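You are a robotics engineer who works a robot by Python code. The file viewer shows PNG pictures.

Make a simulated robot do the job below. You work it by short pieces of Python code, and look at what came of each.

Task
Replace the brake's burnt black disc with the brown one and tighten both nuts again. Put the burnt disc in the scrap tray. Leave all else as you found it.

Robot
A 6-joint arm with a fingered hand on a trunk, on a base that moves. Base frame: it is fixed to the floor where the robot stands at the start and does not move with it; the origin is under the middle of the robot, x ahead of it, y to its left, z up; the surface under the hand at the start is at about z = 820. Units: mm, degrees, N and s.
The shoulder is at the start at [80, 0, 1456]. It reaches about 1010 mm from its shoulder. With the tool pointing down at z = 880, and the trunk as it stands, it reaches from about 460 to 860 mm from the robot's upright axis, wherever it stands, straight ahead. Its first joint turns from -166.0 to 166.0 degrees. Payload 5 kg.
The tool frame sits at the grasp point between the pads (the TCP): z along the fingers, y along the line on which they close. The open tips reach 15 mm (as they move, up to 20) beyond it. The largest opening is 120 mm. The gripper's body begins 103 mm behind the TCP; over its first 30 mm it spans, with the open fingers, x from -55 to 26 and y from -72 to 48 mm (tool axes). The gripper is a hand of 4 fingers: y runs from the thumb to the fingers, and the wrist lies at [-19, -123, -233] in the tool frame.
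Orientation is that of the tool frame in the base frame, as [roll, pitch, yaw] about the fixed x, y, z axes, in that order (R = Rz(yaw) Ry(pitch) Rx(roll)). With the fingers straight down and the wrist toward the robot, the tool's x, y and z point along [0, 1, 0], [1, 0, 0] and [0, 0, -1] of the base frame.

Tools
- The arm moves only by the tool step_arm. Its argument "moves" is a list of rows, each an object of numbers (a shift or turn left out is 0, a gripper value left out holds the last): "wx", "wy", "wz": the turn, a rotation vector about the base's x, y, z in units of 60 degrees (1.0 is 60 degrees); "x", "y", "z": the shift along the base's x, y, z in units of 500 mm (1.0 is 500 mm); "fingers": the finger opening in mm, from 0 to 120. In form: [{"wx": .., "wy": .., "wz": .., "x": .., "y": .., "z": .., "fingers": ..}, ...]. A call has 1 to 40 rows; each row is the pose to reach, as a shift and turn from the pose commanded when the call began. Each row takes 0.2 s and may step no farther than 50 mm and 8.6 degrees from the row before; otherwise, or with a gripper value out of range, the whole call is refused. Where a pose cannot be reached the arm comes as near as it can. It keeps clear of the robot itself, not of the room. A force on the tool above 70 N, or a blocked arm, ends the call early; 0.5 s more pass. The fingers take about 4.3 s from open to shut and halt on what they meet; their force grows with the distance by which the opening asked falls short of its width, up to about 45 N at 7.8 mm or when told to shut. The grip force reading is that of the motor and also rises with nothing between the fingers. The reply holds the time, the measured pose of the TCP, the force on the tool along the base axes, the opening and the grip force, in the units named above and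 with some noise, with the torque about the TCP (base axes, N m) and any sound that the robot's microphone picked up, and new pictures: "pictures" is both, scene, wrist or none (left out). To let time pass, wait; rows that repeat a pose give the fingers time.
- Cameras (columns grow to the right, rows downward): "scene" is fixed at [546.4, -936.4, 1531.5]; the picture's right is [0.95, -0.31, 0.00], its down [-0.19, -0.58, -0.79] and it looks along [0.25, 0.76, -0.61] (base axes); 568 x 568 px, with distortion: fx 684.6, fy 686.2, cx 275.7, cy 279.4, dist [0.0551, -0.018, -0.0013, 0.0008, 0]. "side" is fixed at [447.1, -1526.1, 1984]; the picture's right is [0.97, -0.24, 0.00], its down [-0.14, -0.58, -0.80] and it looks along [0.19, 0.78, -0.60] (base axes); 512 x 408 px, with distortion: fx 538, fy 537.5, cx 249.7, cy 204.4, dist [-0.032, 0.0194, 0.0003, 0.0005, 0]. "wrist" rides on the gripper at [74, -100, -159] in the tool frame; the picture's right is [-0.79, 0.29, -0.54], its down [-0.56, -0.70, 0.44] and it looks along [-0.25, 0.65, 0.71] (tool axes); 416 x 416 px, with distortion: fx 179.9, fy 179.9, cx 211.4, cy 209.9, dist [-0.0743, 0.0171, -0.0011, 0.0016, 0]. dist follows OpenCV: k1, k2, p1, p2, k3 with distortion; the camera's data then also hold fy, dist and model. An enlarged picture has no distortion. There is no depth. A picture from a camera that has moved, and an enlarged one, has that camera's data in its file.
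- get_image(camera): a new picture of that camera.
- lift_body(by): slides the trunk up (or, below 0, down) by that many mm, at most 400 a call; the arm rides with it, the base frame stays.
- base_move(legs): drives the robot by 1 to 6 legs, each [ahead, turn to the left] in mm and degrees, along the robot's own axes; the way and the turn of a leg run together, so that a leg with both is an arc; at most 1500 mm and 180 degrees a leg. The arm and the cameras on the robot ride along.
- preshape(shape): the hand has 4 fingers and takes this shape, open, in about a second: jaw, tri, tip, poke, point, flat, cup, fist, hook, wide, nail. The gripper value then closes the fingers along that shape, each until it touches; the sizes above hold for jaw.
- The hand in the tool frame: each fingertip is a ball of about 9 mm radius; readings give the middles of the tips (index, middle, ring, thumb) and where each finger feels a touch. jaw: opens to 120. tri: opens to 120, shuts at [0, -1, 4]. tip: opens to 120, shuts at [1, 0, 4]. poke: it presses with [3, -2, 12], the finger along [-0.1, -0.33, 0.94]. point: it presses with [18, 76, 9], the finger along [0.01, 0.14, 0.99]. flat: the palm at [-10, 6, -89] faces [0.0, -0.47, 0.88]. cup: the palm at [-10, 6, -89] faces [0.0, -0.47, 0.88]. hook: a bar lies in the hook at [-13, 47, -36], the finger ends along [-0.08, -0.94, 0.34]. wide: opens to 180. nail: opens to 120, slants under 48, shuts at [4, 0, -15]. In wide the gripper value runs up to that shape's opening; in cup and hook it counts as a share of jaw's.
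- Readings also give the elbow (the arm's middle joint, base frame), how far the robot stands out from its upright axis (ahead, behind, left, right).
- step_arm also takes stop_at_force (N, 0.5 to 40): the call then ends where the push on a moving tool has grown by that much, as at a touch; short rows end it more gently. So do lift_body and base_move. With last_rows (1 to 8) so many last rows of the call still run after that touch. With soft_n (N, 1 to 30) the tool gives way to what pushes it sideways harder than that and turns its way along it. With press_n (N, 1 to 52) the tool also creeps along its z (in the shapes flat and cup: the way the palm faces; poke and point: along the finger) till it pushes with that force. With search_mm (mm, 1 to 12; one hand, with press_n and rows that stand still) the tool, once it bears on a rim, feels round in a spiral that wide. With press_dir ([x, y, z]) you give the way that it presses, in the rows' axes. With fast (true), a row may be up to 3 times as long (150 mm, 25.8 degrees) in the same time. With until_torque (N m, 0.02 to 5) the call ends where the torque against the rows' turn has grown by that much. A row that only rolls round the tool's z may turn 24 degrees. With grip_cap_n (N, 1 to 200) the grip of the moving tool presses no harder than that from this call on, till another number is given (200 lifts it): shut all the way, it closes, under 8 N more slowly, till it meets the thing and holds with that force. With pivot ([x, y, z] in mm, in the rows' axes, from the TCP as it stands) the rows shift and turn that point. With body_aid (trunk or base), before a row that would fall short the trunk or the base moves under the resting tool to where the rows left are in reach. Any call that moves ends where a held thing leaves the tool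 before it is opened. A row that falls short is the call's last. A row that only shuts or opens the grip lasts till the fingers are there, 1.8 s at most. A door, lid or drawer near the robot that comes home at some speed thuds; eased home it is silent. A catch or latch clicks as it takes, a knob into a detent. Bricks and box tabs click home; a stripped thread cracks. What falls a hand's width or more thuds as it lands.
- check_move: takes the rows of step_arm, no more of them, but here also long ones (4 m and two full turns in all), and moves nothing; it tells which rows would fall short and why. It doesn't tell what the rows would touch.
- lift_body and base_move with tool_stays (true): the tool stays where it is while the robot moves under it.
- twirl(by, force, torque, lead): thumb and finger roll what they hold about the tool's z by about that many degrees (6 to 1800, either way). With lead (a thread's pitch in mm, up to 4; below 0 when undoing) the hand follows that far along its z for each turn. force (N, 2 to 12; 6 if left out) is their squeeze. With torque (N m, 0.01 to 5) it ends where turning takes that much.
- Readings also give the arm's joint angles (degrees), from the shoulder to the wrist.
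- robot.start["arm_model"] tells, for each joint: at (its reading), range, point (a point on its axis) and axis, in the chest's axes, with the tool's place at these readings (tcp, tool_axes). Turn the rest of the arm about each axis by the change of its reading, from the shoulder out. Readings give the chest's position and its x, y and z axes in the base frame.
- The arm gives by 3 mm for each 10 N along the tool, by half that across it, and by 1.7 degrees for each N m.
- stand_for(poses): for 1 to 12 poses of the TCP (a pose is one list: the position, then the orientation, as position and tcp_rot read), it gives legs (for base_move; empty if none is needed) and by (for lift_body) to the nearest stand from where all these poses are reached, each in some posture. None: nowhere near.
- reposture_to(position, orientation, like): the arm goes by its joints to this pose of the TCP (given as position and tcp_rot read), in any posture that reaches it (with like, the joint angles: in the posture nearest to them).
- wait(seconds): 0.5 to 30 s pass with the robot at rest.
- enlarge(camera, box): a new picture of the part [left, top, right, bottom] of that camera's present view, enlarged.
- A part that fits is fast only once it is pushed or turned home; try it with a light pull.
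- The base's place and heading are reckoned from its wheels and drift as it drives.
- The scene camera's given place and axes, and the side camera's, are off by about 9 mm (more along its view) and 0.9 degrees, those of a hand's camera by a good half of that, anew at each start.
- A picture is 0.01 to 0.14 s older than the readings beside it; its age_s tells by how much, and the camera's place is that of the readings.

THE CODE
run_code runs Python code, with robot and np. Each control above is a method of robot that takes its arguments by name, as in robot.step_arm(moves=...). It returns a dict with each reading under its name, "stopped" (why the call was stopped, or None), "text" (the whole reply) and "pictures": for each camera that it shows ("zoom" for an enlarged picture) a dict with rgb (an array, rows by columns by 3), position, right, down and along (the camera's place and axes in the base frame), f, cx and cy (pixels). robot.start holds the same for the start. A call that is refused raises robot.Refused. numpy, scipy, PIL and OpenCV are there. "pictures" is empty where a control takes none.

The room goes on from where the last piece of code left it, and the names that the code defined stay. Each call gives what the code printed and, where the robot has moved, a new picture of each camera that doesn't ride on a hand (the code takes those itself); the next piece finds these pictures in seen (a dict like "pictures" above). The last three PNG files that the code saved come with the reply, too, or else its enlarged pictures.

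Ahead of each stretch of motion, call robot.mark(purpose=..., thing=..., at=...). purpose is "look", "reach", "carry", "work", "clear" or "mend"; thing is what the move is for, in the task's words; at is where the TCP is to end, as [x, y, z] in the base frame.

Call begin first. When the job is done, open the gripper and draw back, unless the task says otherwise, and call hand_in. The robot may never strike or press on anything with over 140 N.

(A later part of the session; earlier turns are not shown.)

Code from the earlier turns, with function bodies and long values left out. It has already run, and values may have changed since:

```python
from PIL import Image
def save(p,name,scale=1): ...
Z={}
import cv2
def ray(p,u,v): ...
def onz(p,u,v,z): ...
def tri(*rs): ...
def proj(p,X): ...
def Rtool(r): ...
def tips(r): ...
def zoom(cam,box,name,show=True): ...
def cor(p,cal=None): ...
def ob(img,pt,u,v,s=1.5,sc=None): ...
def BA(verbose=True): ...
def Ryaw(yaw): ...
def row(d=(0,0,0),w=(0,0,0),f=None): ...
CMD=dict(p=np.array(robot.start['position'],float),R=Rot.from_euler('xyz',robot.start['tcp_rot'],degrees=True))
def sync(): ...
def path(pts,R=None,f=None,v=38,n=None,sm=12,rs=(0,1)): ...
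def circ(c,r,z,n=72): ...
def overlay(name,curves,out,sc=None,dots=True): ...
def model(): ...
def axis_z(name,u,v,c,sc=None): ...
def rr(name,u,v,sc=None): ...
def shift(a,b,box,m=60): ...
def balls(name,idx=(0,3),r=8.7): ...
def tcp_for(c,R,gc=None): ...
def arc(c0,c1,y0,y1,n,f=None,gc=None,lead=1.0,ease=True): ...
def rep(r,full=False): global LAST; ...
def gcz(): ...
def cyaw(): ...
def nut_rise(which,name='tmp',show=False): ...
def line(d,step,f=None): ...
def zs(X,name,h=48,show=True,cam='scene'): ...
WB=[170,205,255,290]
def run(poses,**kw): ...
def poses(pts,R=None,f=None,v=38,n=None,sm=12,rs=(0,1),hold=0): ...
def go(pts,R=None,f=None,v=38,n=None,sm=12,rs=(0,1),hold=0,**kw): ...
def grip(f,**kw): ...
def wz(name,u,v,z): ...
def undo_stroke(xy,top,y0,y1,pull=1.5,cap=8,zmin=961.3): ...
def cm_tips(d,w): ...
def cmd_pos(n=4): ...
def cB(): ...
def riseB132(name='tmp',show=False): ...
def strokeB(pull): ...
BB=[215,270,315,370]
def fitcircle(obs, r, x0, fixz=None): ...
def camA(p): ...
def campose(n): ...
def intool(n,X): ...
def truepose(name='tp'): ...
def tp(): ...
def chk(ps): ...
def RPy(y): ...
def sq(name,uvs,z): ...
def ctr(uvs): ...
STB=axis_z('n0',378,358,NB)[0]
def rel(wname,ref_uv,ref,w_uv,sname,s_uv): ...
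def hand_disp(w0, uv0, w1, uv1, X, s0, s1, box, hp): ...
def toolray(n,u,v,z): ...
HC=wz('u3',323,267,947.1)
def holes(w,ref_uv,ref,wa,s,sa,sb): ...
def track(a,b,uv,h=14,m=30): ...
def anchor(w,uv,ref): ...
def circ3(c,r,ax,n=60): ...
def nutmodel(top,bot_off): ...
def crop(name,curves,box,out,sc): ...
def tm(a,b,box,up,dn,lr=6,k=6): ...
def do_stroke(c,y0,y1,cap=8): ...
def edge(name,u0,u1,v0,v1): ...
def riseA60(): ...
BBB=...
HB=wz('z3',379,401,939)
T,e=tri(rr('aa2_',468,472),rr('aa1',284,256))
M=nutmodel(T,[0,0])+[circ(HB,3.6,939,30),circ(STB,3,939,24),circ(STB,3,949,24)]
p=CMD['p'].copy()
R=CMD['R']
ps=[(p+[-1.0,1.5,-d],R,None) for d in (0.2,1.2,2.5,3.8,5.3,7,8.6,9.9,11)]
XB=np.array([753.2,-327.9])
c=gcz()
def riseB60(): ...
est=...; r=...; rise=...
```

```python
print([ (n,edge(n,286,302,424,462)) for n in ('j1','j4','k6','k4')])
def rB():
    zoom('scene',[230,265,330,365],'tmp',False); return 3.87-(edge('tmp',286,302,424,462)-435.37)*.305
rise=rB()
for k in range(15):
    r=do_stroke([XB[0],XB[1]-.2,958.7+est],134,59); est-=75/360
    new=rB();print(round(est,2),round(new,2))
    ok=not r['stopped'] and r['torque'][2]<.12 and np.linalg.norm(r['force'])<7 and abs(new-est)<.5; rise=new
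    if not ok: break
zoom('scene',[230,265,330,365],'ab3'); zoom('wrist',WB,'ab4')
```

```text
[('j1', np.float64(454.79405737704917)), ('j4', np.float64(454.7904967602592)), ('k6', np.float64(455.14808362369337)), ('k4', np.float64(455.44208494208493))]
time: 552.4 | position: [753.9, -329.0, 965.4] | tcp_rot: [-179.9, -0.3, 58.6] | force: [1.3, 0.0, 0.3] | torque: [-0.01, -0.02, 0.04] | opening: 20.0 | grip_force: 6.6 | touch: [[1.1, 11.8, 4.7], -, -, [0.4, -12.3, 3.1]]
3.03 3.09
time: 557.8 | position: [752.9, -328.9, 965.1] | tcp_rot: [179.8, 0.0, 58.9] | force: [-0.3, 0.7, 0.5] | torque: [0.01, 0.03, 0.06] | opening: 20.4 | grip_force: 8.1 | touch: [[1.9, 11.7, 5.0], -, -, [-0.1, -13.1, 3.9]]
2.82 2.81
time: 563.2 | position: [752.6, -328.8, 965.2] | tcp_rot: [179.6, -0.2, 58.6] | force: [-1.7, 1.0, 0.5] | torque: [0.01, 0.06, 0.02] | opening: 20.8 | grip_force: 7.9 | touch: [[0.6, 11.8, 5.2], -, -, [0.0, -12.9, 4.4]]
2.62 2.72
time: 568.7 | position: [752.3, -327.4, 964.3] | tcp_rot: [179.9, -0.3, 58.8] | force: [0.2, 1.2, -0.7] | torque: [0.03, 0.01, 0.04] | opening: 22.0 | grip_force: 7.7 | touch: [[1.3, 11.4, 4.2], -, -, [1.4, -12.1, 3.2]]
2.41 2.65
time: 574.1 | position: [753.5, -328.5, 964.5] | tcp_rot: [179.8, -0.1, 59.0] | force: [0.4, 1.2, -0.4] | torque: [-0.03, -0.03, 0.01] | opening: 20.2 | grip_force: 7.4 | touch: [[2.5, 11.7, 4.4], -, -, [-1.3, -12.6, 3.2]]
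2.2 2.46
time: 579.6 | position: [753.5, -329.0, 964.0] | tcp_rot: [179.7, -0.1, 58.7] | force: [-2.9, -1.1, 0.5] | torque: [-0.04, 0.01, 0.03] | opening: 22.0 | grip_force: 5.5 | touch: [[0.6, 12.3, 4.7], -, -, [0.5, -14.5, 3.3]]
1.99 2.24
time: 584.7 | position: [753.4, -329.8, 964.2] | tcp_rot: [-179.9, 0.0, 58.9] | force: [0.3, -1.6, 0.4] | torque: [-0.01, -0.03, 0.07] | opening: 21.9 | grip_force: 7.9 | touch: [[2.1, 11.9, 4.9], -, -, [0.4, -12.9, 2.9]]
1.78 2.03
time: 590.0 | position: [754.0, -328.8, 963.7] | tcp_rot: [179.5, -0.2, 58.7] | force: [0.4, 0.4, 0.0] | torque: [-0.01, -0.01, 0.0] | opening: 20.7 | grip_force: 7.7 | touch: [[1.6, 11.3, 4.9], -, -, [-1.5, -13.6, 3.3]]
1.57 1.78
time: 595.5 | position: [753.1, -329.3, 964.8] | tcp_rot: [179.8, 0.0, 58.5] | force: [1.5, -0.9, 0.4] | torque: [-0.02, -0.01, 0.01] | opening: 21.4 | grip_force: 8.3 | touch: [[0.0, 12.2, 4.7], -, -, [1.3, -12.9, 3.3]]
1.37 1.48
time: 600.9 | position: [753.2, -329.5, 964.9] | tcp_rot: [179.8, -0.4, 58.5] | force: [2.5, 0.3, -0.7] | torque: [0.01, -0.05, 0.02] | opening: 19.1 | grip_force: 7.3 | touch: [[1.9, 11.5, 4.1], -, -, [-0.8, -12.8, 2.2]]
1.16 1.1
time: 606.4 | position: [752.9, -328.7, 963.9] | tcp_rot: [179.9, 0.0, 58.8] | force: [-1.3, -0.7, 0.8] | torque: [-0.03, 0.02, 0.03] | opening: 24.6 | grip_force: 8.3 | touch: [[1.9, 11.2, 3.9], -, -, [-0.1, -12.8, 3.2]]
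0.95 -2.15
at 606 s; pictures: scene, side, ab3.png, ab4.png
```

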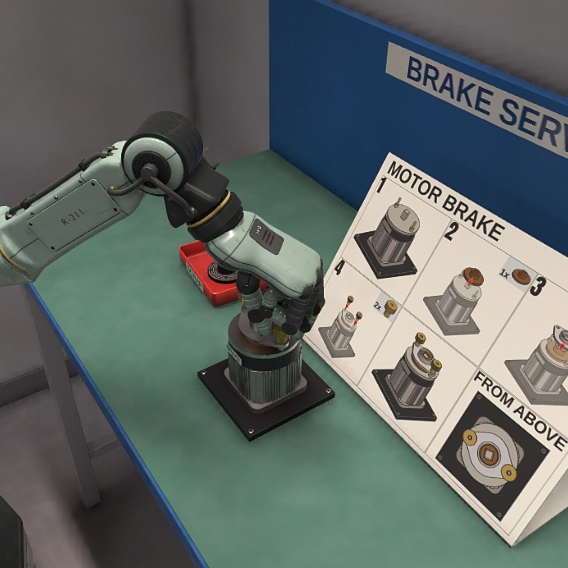

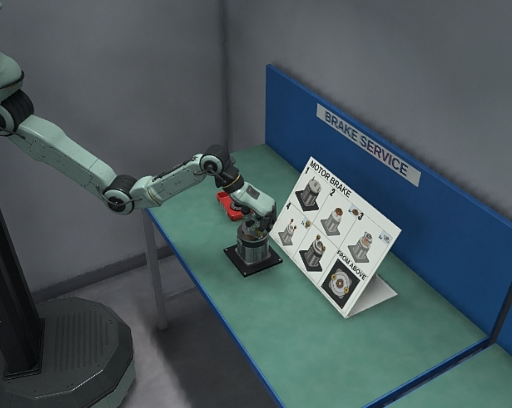

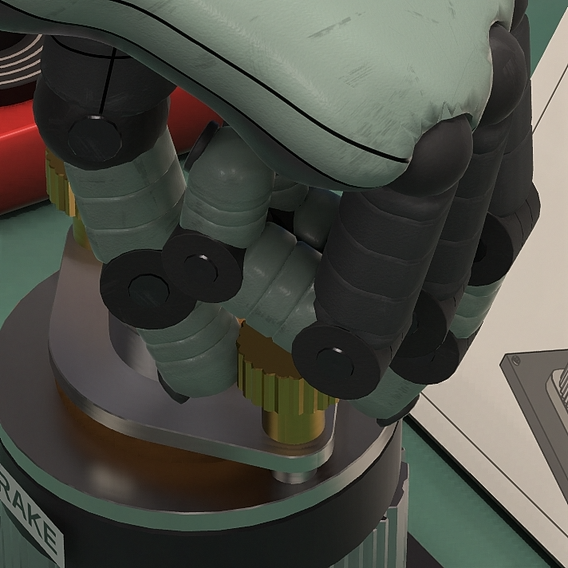

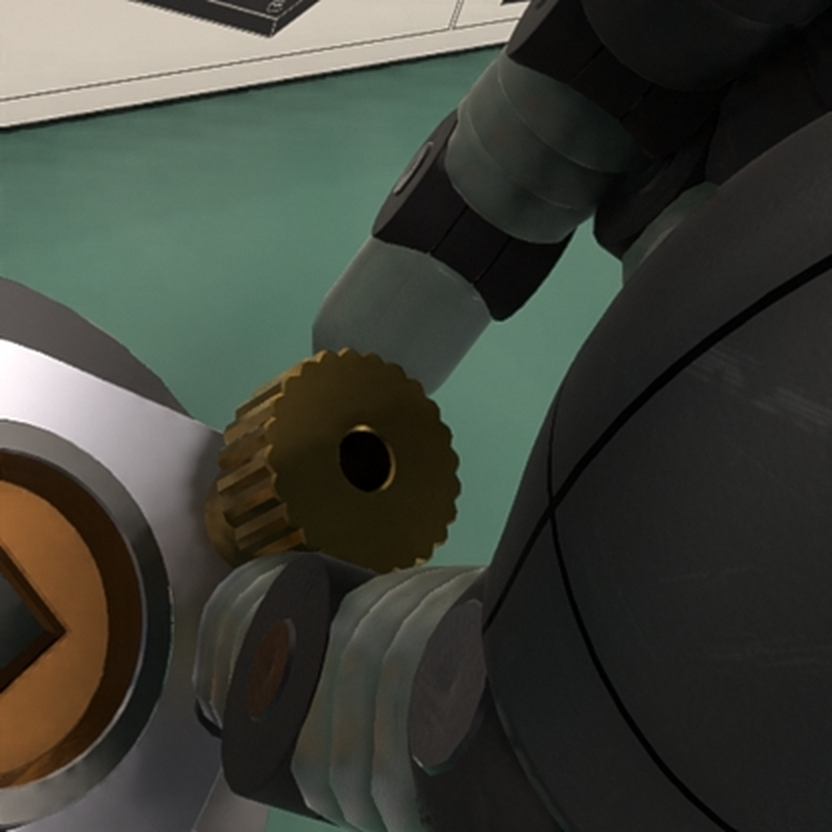

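```python
for k in range(4):
    r=do_stroke([XB[0],XB[1]-.2,958.6+est],134,59); est-=75/360
    if r['stopped'] or r['torque'][2]>.12: break
VERB=True
def firm(y0,cap,T):
    c=np.array([XB[0]+.1,XB[1]-.2,958.0])
    back=[(CMD['p'],CMD['R'],33)]+arc(gcz(),c,cyaw(),y0,int(np.ceil((y0-cyaw())/10)),lead=.6); back+=[(back[-1][0],back[-1][1],10)]
    r=run(back,grip_cap_n=cap); print('rise before',np.array(nut_rise('B'))); zoom('wrist',WB,'ac0')
    return run(arc(c,c-[0,0,.1],y0,62,int(np.ceil((y0-62)/4)),ease=False),until_torque=T)
r=firm(122,24,.24)
zoom('scene',[230,265,330,365],'ac1'); zoom('wrist',WB,'ac2')
```

```text
time: 611.6 | position: [753.3, -329.8, 963.4] | tcp_rot: [179.7, -0.1, 58.7] | force: [1.2, 0.2, 0.1] | torque: [0.02, -0.02, 0.01] | opening: 20.4 | grip_force: 8.3 | touch: [[0.8, 12.8, 4.2], -, -, [1.2, -12.5, 2.9]]
time: 617.0 | position: [753.3, -329.9, 963.6] | tcp_rot: [179.8, -0.3, 58.5] | force: [-0.1, 1.0, 0.7] | torque: [-0.01, 0.01, 0.01] | opening: 21.3 | grip_force: 8.2 | touch: [[1.7, 12.0, 4.9], -, -, [-0.3, -13.4, 2.6]]
time: 622.5 | position: [752.8, -329.8, 963.4] | tcp_rot: [180.0, -0.3, 58.8] | force: [0.7, 0.4, -1.0] | torque: [-0.03, -0.02, 0.0] | opening: 22.7 | grip_force: 8.2 | touch: [[0.8, 12.2, 4.7], -, -, [1.9, -13.3, 2.6]]
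time: 627.9 | position: [752.9, -329.7, 962.3] | tcp_rot: [179.7, 0.1, 58.7] | force: [-1.4, -0.1, 0.2] | torque: [0.0, 0.01, 0.01] | opening: 22.7 | grip_force: 8.0 | touch: [[2.5, 11.3, 5.2], -, -, [-0.2, -11.6, 3.3]]
time: 632.0 | position: [753.7, -328.0, 961.9] | tcp_rot: [179.6, -0.1, 121.7] | force: [-0.1, -0.3, 0.1] | torque: [0.04, -0.03, -0.04] | opening: 20.5 | grip_force: 24.0 | fingertips: [[1.1, 18.1, 3.3], [-10.4, -5.2, -62.6], [-32.4, -7.9, -72.4], [0.6, -19.2, 3.0]] | touch: [[1.2, 12.2, 4.5], -, -, [-0.1, -11.7, 3.4]] | joint angles: [35.4, 61.3, 0.0, 48.5, 34.0, -92.7, -60.2]
rise before [ 0.29 -0.04  0.93]
time: 635.4 | position: [752.4, -329.5, 962.4] | tcp_rot: [179.9, -0.3, 62.1] | force: [-1.5, 1.3, -0.2] | torque: [-0.02, -0.02, 0.06] | opening: 19.7 | grip_force: 23.7 | fingertips: [[1.7, 17.0, 4.6], [-11.2, -3.4, -68.2], [-33.1, -5.9, -78.8], [0.4, -20.4, 2.8]] | touch: [[2.2, 12.0, 4.5], -, -, [1.4, -12.8, 3.0]] | joint angles: [27.6, 47.3, 0.0, 78.1, -0.1, -88.2, 0.4]
at 635 s; pictures: scene, side, ac0.png, ac1.png, ac2.png
```

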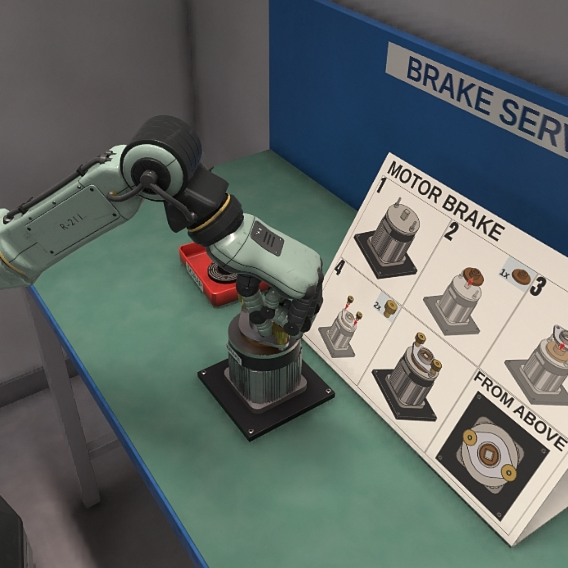

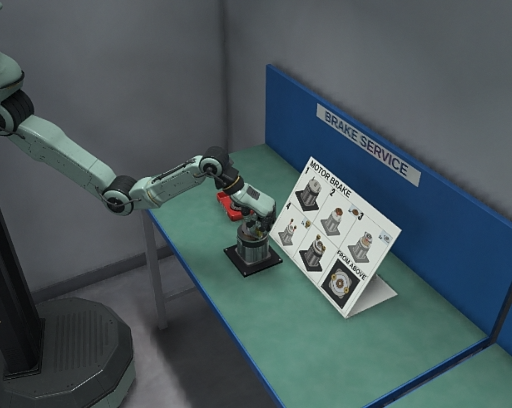

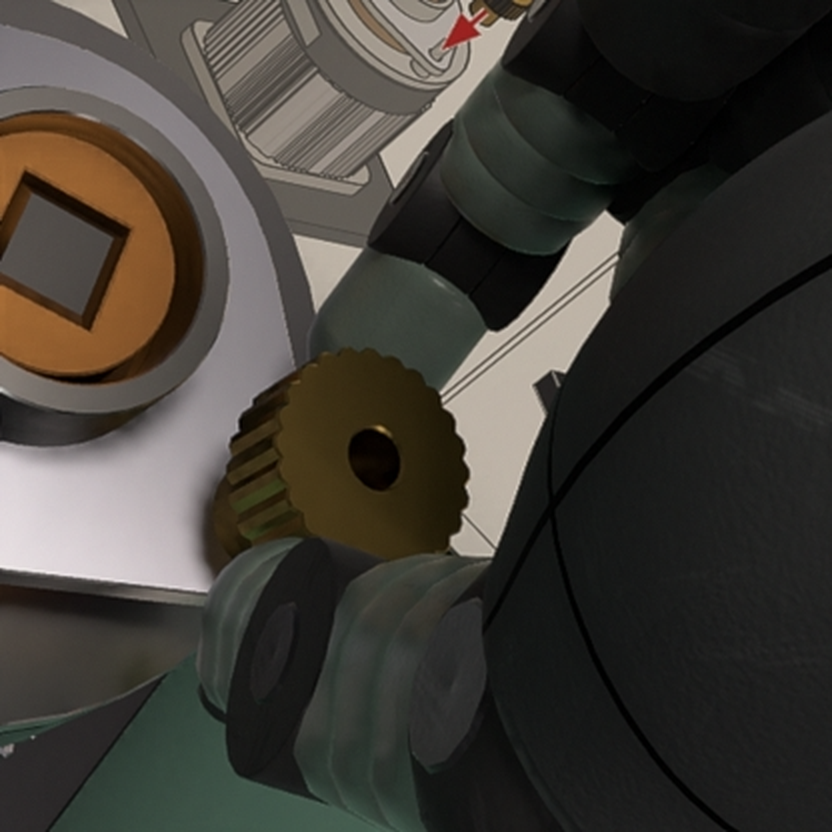

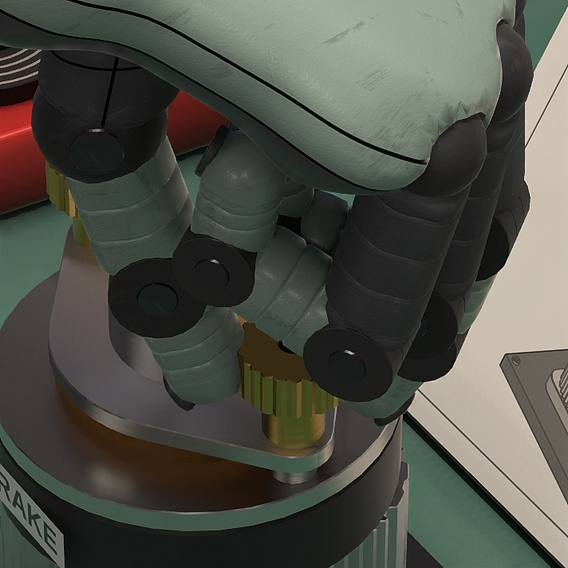

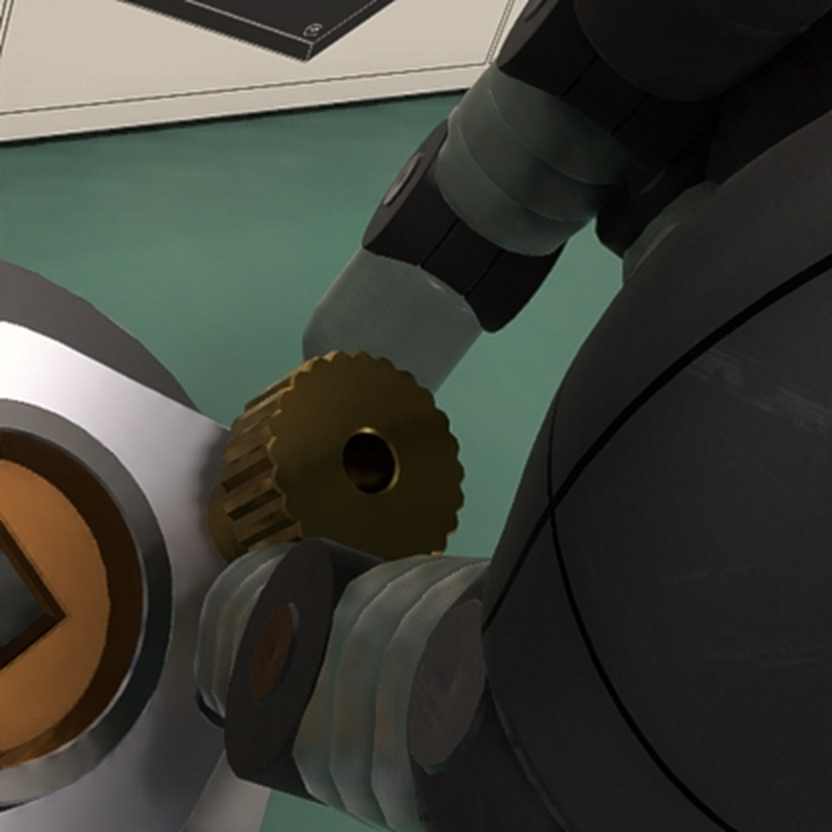

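```python
r=firm(125,26,.24)
if not r['stopped'] and r['torque'][2]<.14: r=firm(122,30,.24)
zoom('scene',[230,265,330,365],'ac1'); zoom('wrist',WB,'ac2')
```

```text
time: 639.5 | position: [754.1, -329.3, 961.9] | tcp_rot: [179.8, 0.2, 124.8] | force: [0.7, -0.9, 0.0] | torque: [0.01, -0.03, 0.01] | opening: 17.3 | grip_force: 26.2 | fingertips: [[4.0, 17.2, 5.3], [-11.3, -5.2, -63.1], [-33.0, -8.2, -71.4], [0.1, -19.0, 2.9]] | touch: [[3.0, 12.0, 5.1], -, -, [-0.5, -13.4, 3.2]] | joint angles: [35.3, 62.9, 0.0, 45.1, 34.5, -92.7, -63.8]
rise before [0.15 0.08 0.76]
time: 643.2 | position: [752.3, -330.2, 961.5] | tcp_rot: [179.8, -0.2, 62.0] | force: [-1.7, -3.6, -0.7] | torque: [-0.04, 0.01, 0.03] | opening: 17.0 | grip_force: 26.1 | fingertips: [[4.0, 17.2, 5.3], [-11.0, -2.3, -69.0], [-32.8, -4.6, -77.6], [1.8, -19.4, 2.3]] | touch: [[3.5, 12.1, 5.1], -, -, [2.4, -12.4, 3.2]] | joint angles: [27.6, 47.3, 0.0, 78.0, -0.2, -88.1, 0.6]
time: 647.1 | position: [754.3, -328.9, 961.6] | tcp_rot: [179.9, 0.1, 121.9] | force: [0.1, -0.4, 0.3] | torque: [0.03, -0.04, -0.02] | opening: 19.7 | grip_force: 30.5 | fingertips: [[4.0, 17.2, 5.3], [-11.1, -3.6, -62.7], [-32.9, -7.8, -72.2], [-0.7, -20.9, 3.4]] | touch: [[3.3, 12.6, 5.4], -, -, [-0.1, -12.5, 2.4]] | joint angles: [35.3, 61.7, 0.0, 47.9, 33.9, -92.6, -60.4]
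rise before [0.   0.08 0.89]
time: 650.8 | position: [752.8, -330.2, 961.8] | tcp_rot: [179.9, -0.2, 61.9] | force: [1.2, -0.7, 0.0] | torque: [-0.02, -0.06, 0.2] | opening: 18.3 | grip_force: 30.1 | fingertips: [[2.3, 17.2, 4.7], [-11.4, -3.3, -69.3], [-34.1, -5.4, -78.2], [0.0, -20.2, 2.8]] | touch: [[1.2, 11.2, 5.0], -, -, [1.3, -13.0, 3.4]] | joint angles: [27.5, 47.5, 0.0, 78.0, -0.2, -88.4, 0.5]
at 651 s; pictures: scene, side, ac0.png, ac1.png, ac2.png
```

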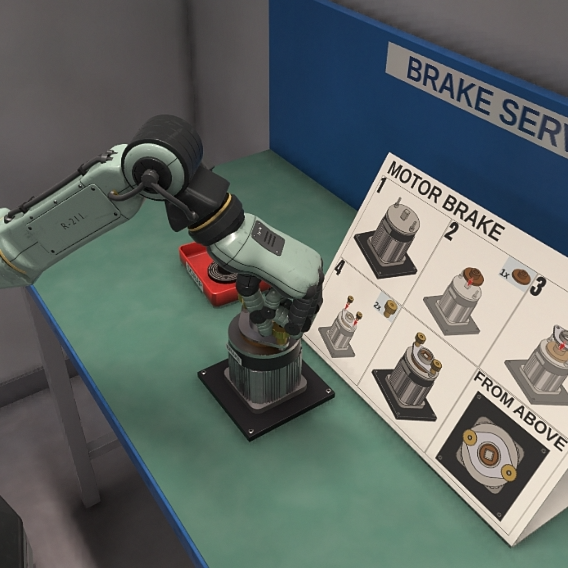

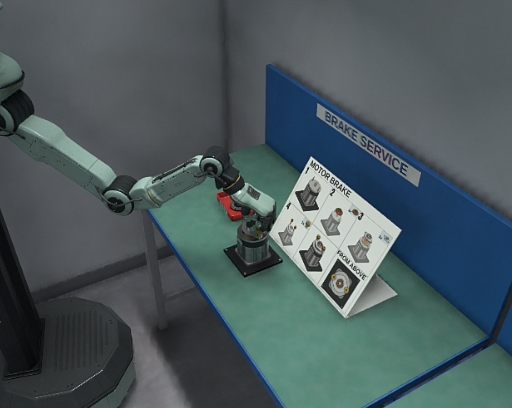

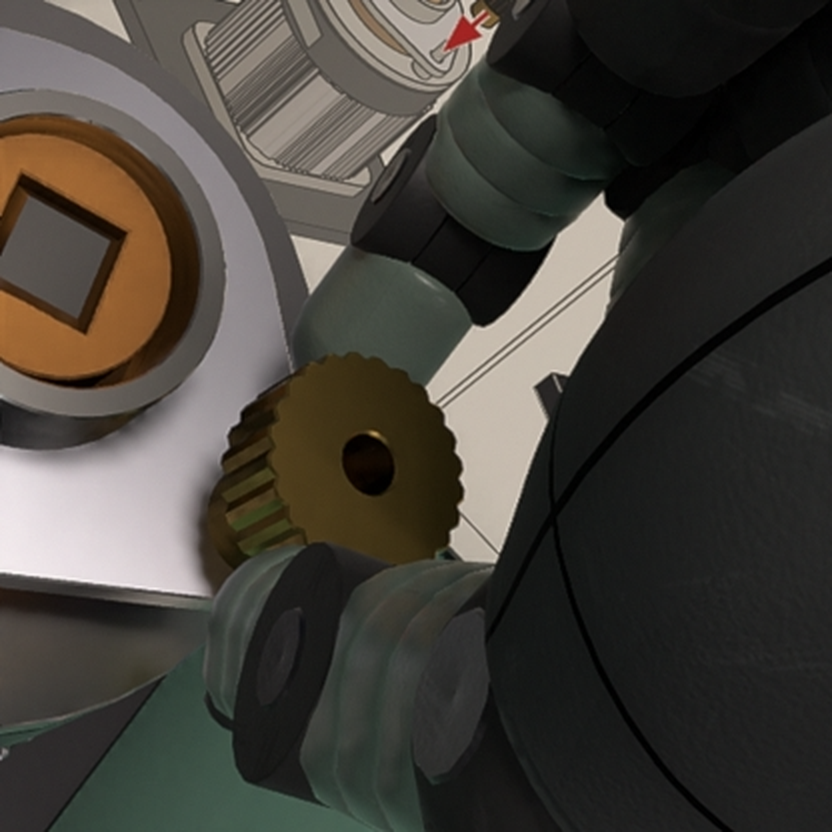

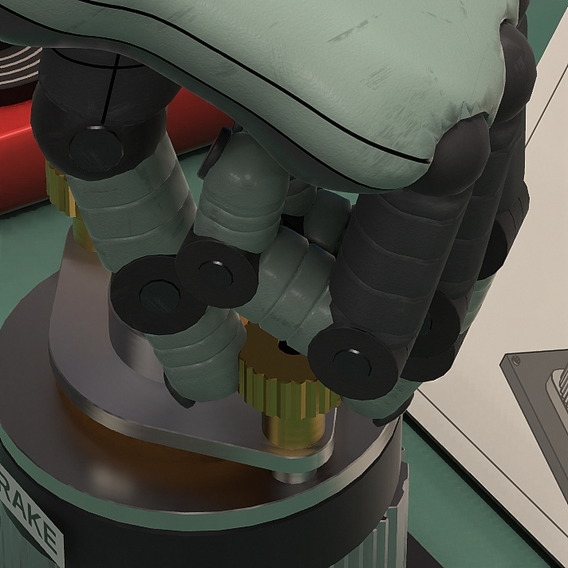

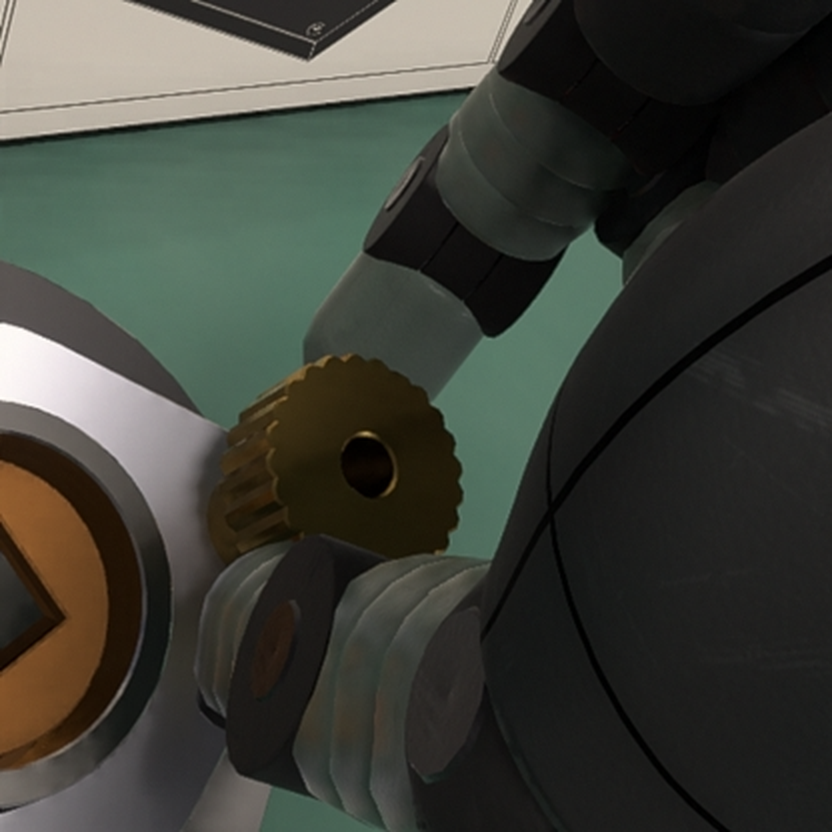

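```python
c=gcz()
ps=arc(c,c,62,55,4,ease=False)
r=run(ps+[ps[-1]],until_torque=.1)
zoom('scene',[230,265,330,365],'ac3'); zoom('wrist',WB,'ac4')
```

```text
time: 651.9 | position: [752.9, -330.1, 961.8] | tcp_rot: [179.7, -0.1, 55.6] | force: [-0.2, -0.4, 0.0] | torque: [0.0, -0.02, 0.28] | opening: 18.5 | grip_force: 30.1 | fingertips: [[2.3, 17.2, 4.7], [-11.4, -3.3, -69.3], [-34.1, -5.4, -78.2], [0.0, -20.2, 2.8]] | touch: [[0.9, 11.4, 4.4], -, -, [0.6, -12.9, 3.1]] | joint angles: [26.2, 47.2, 0.0, 78.4, -4.9, -88.6, 6.7]
at 652 s; pictures: scene, side, ac3.png, ac4.png
```

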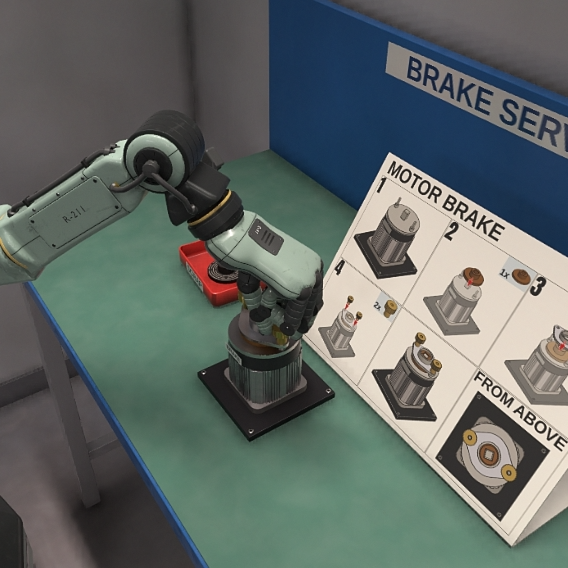

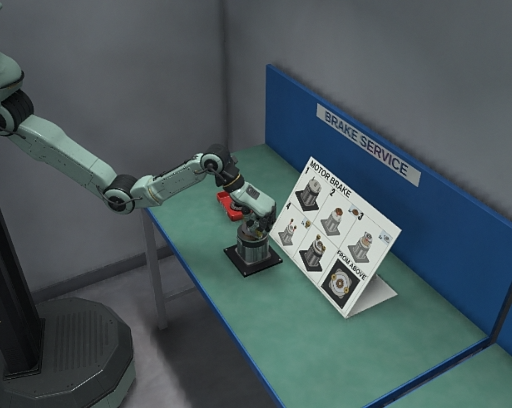

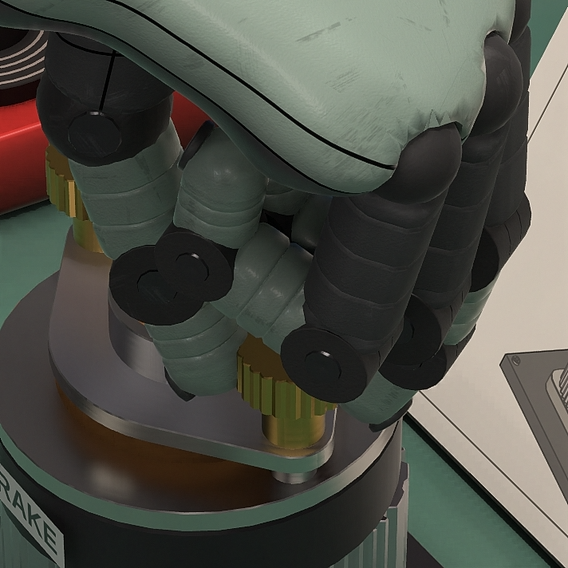

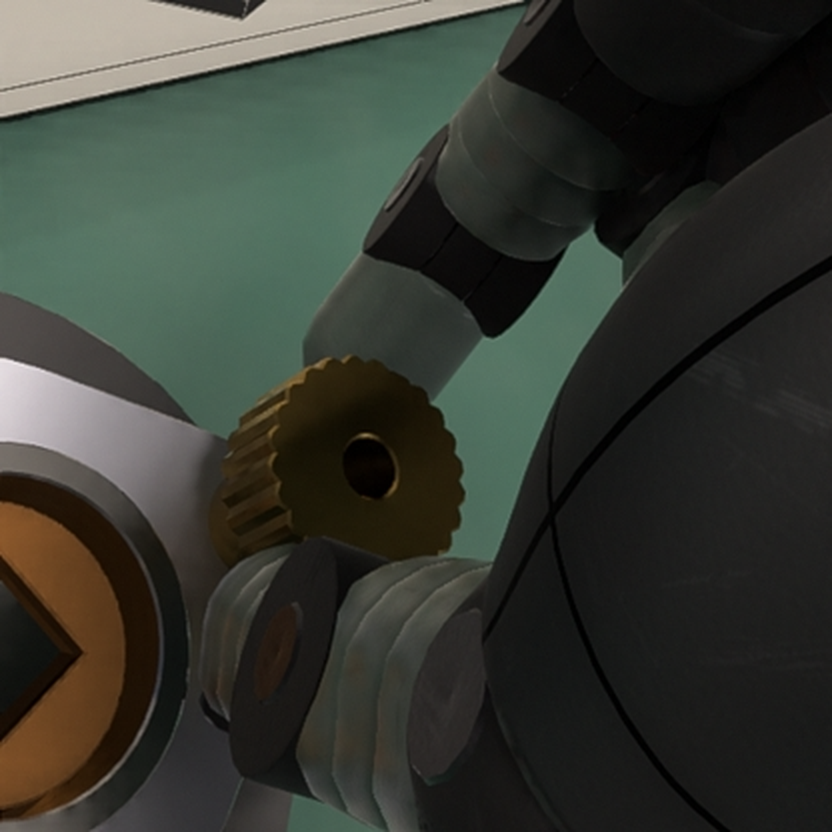

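```python
E=[690,-290,1065]
robot.mark(purpose='clear',thing='second nut',at=E)
r=grip(33)
p=CMD['p'].copy()
ps=poses([p+[0,0,55],E],R=Ryaw(62),v=26,rs=(.3,1))
ps=[(q,R,33 if q[2]<985 else 80) for q,R,f in ps]; ps+=[(ps[-1][0],ps[-1][1],80)]
if chk(ps): r=run(ps)
zoom('scene',BB,'end1'); zoom('scene',[140,200,350,450],'end2'); zoom('side',[195,165,315,285],'end3')
print(np.array(nut_rise('A')),np.array(nut_rise('B')))
```

```text
time: 653.4 | position: [753.2, -330.5, 962.0] | tcp_rot: [179.8, -0.1, 55.0] | force: [-0.6, -0.3, 0.3] | mean force: [0.05, -0.2, 0.28] | torque: [-0.02, 0.0, 0.0] | opening: 34.8 | grip_force: 0.1 | fingertips: [[-0.4, 26.4, 4.6], [-11.3, -3.5, -61.7], [-32.5, -7.8, -66.1], [0.1, -26.2, 2.5]] | touch: [-, -, -, [6.2, -28.6, 10.5]] | joint angles: [26.1, 47.3, 0.0, 78.2, -5.4, -88.6, 7.3]
every row is in reach
time: 655.8 | position: [690.9, -289.3, 1064.9] | tcp_rot: [179.9, 0.0, 61.8] | force: [0.0, -0.1, -0.7] | torque: [-0.02, 0.02, -0.01] | opening: 82.7 | grip_force: 0.1 | fingertips: [[-0.3, 47.7, 5.6], [-11.8, -3.9, -55.8], [-33.1, -8.5, -65.8], [-0.4, -50.4, 4.5]] | joint angles: [26.7, 48.6, 0.0, 97.8, -0.9, -109.3, 0.9]
[-0.05 -0.    0.99] [-0.05 -0.04  0.98]
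at 656 s; pictures: scene, side, end1.png, end2.png, end3.png
```

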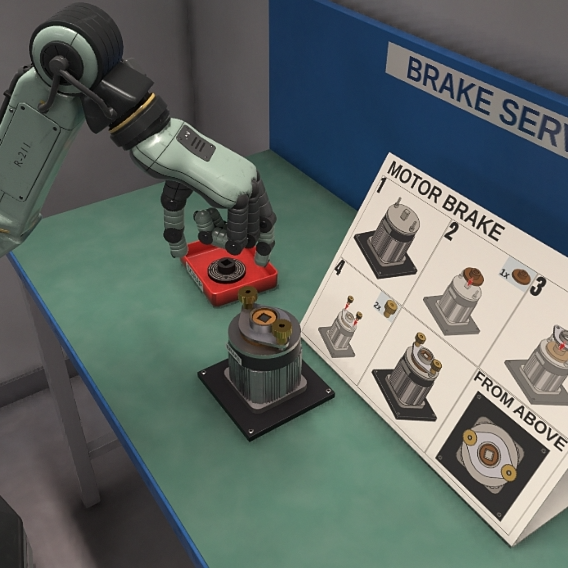

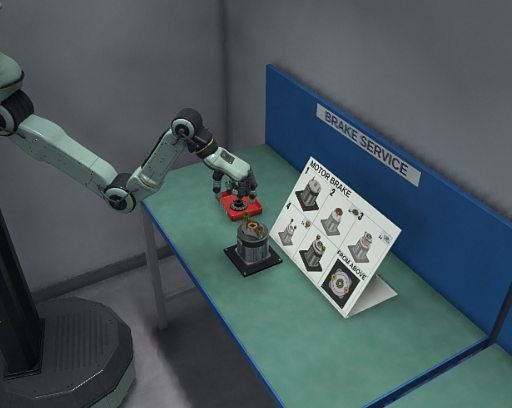

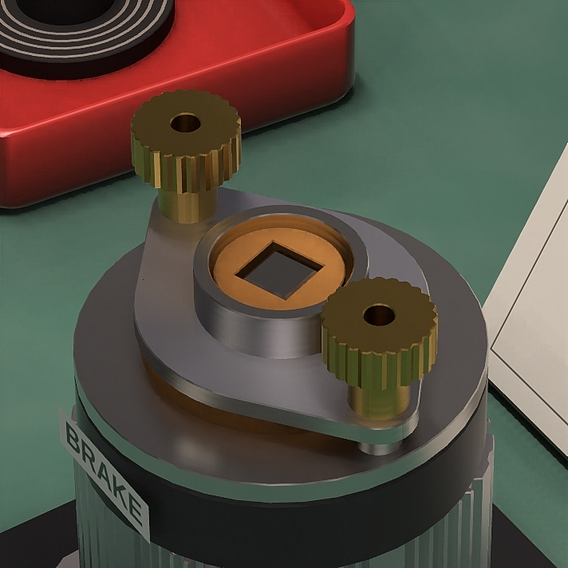

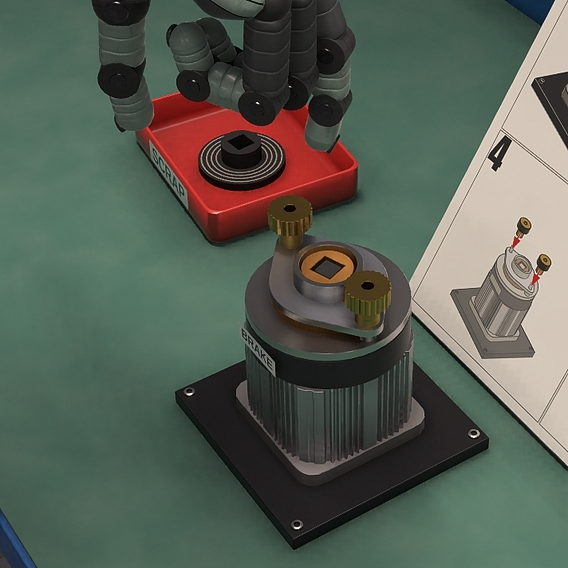

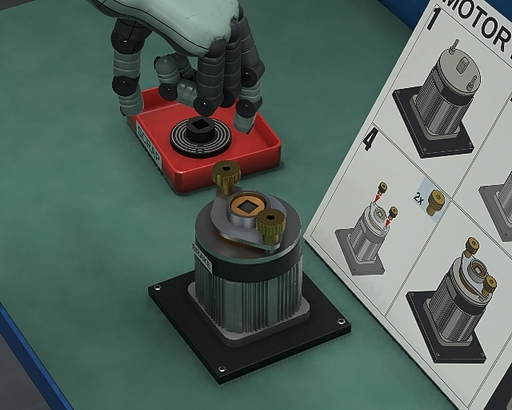

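```python
def holec(n,uv):
    I=np.array(Z[n]['rgb']).astype(np.float32); u,v=uv; k=8
    S=cv2.resize(I[v-18:v+19,u-24:u+25,1],None,fx=k,fy=k,interpolation=cv2.INTER_CUBIC); bg=np.median(np.r_[S[:20].ravel(),S[-20:].ravel()])
    m=(S<bg*.72).astype(np.uint8); cs,_=cv2.findContours(m,cv2.RETR_EXTERNAL,cv2.CHAIN_APPROX_NONE); (x,y),ax,_=cv2.fitEllipse(cv2.convexHull(max(cs,key=cv2.contourArea)))
    return np.array([u-24+x/k,v-18+y/k])
for n in ('a1','z3','end1'):
    print(n,holec(n,(185,122)),tm('a1',n,(140,84,232,140),5,5,3,10))
for n in ('a1','end1'): print(n,holec(n,(379,314)),tm('a1',n,(355,272,432,335),5,5,3,10))
print('A since release',tm('z3','end1',(130,140,243,195),5,5,5,10))
W=np.hstack([cv2.resize(np.array(Z[n]['rgb']).astype(np.uint8)[80:235,120:255],None,fx=2.6,fy=2.6,interpolation=cv2.INTER_CUBIC) for n in ('a1','z3','end1')]); Image.fromarray(W).save('cmp.png')
```

```text
a1 [185.74 123.53] (array([0., 0.]), 0.999854564666748)
z3 [185.75 123.73] (array([0. , 0.1]), 0.9918855428695679)
end1 [185.72 123.75] (array([0. , 0.2]), 0.9819098114967346)
a1 [379.62 315.56] (array([0., 0.]), 0.9999532699584961)
end1 [379.31 315.81] (array([0.4, 0. ]), 0.9487617611885071)
A since release (array([0.1, 0.1]), 0.9244329333305359)
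at 656 s; pictures: cmp.png
```

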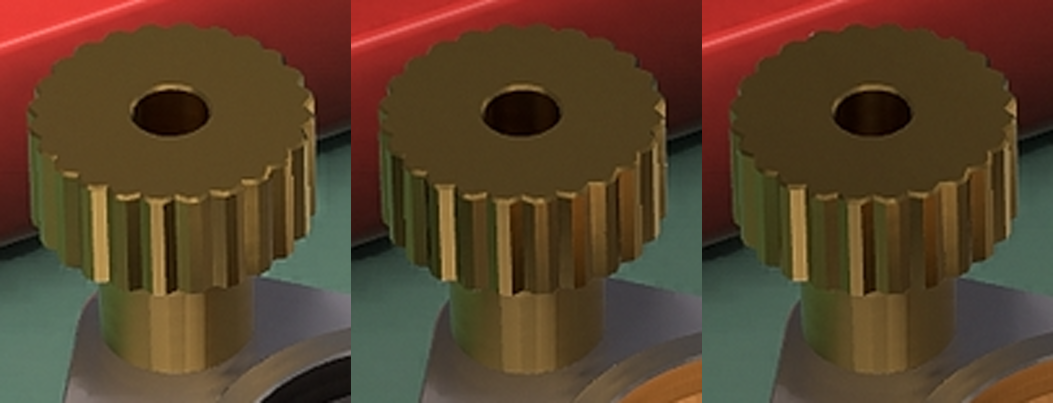

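Request:
hand_in()

```text
Handed in.
```

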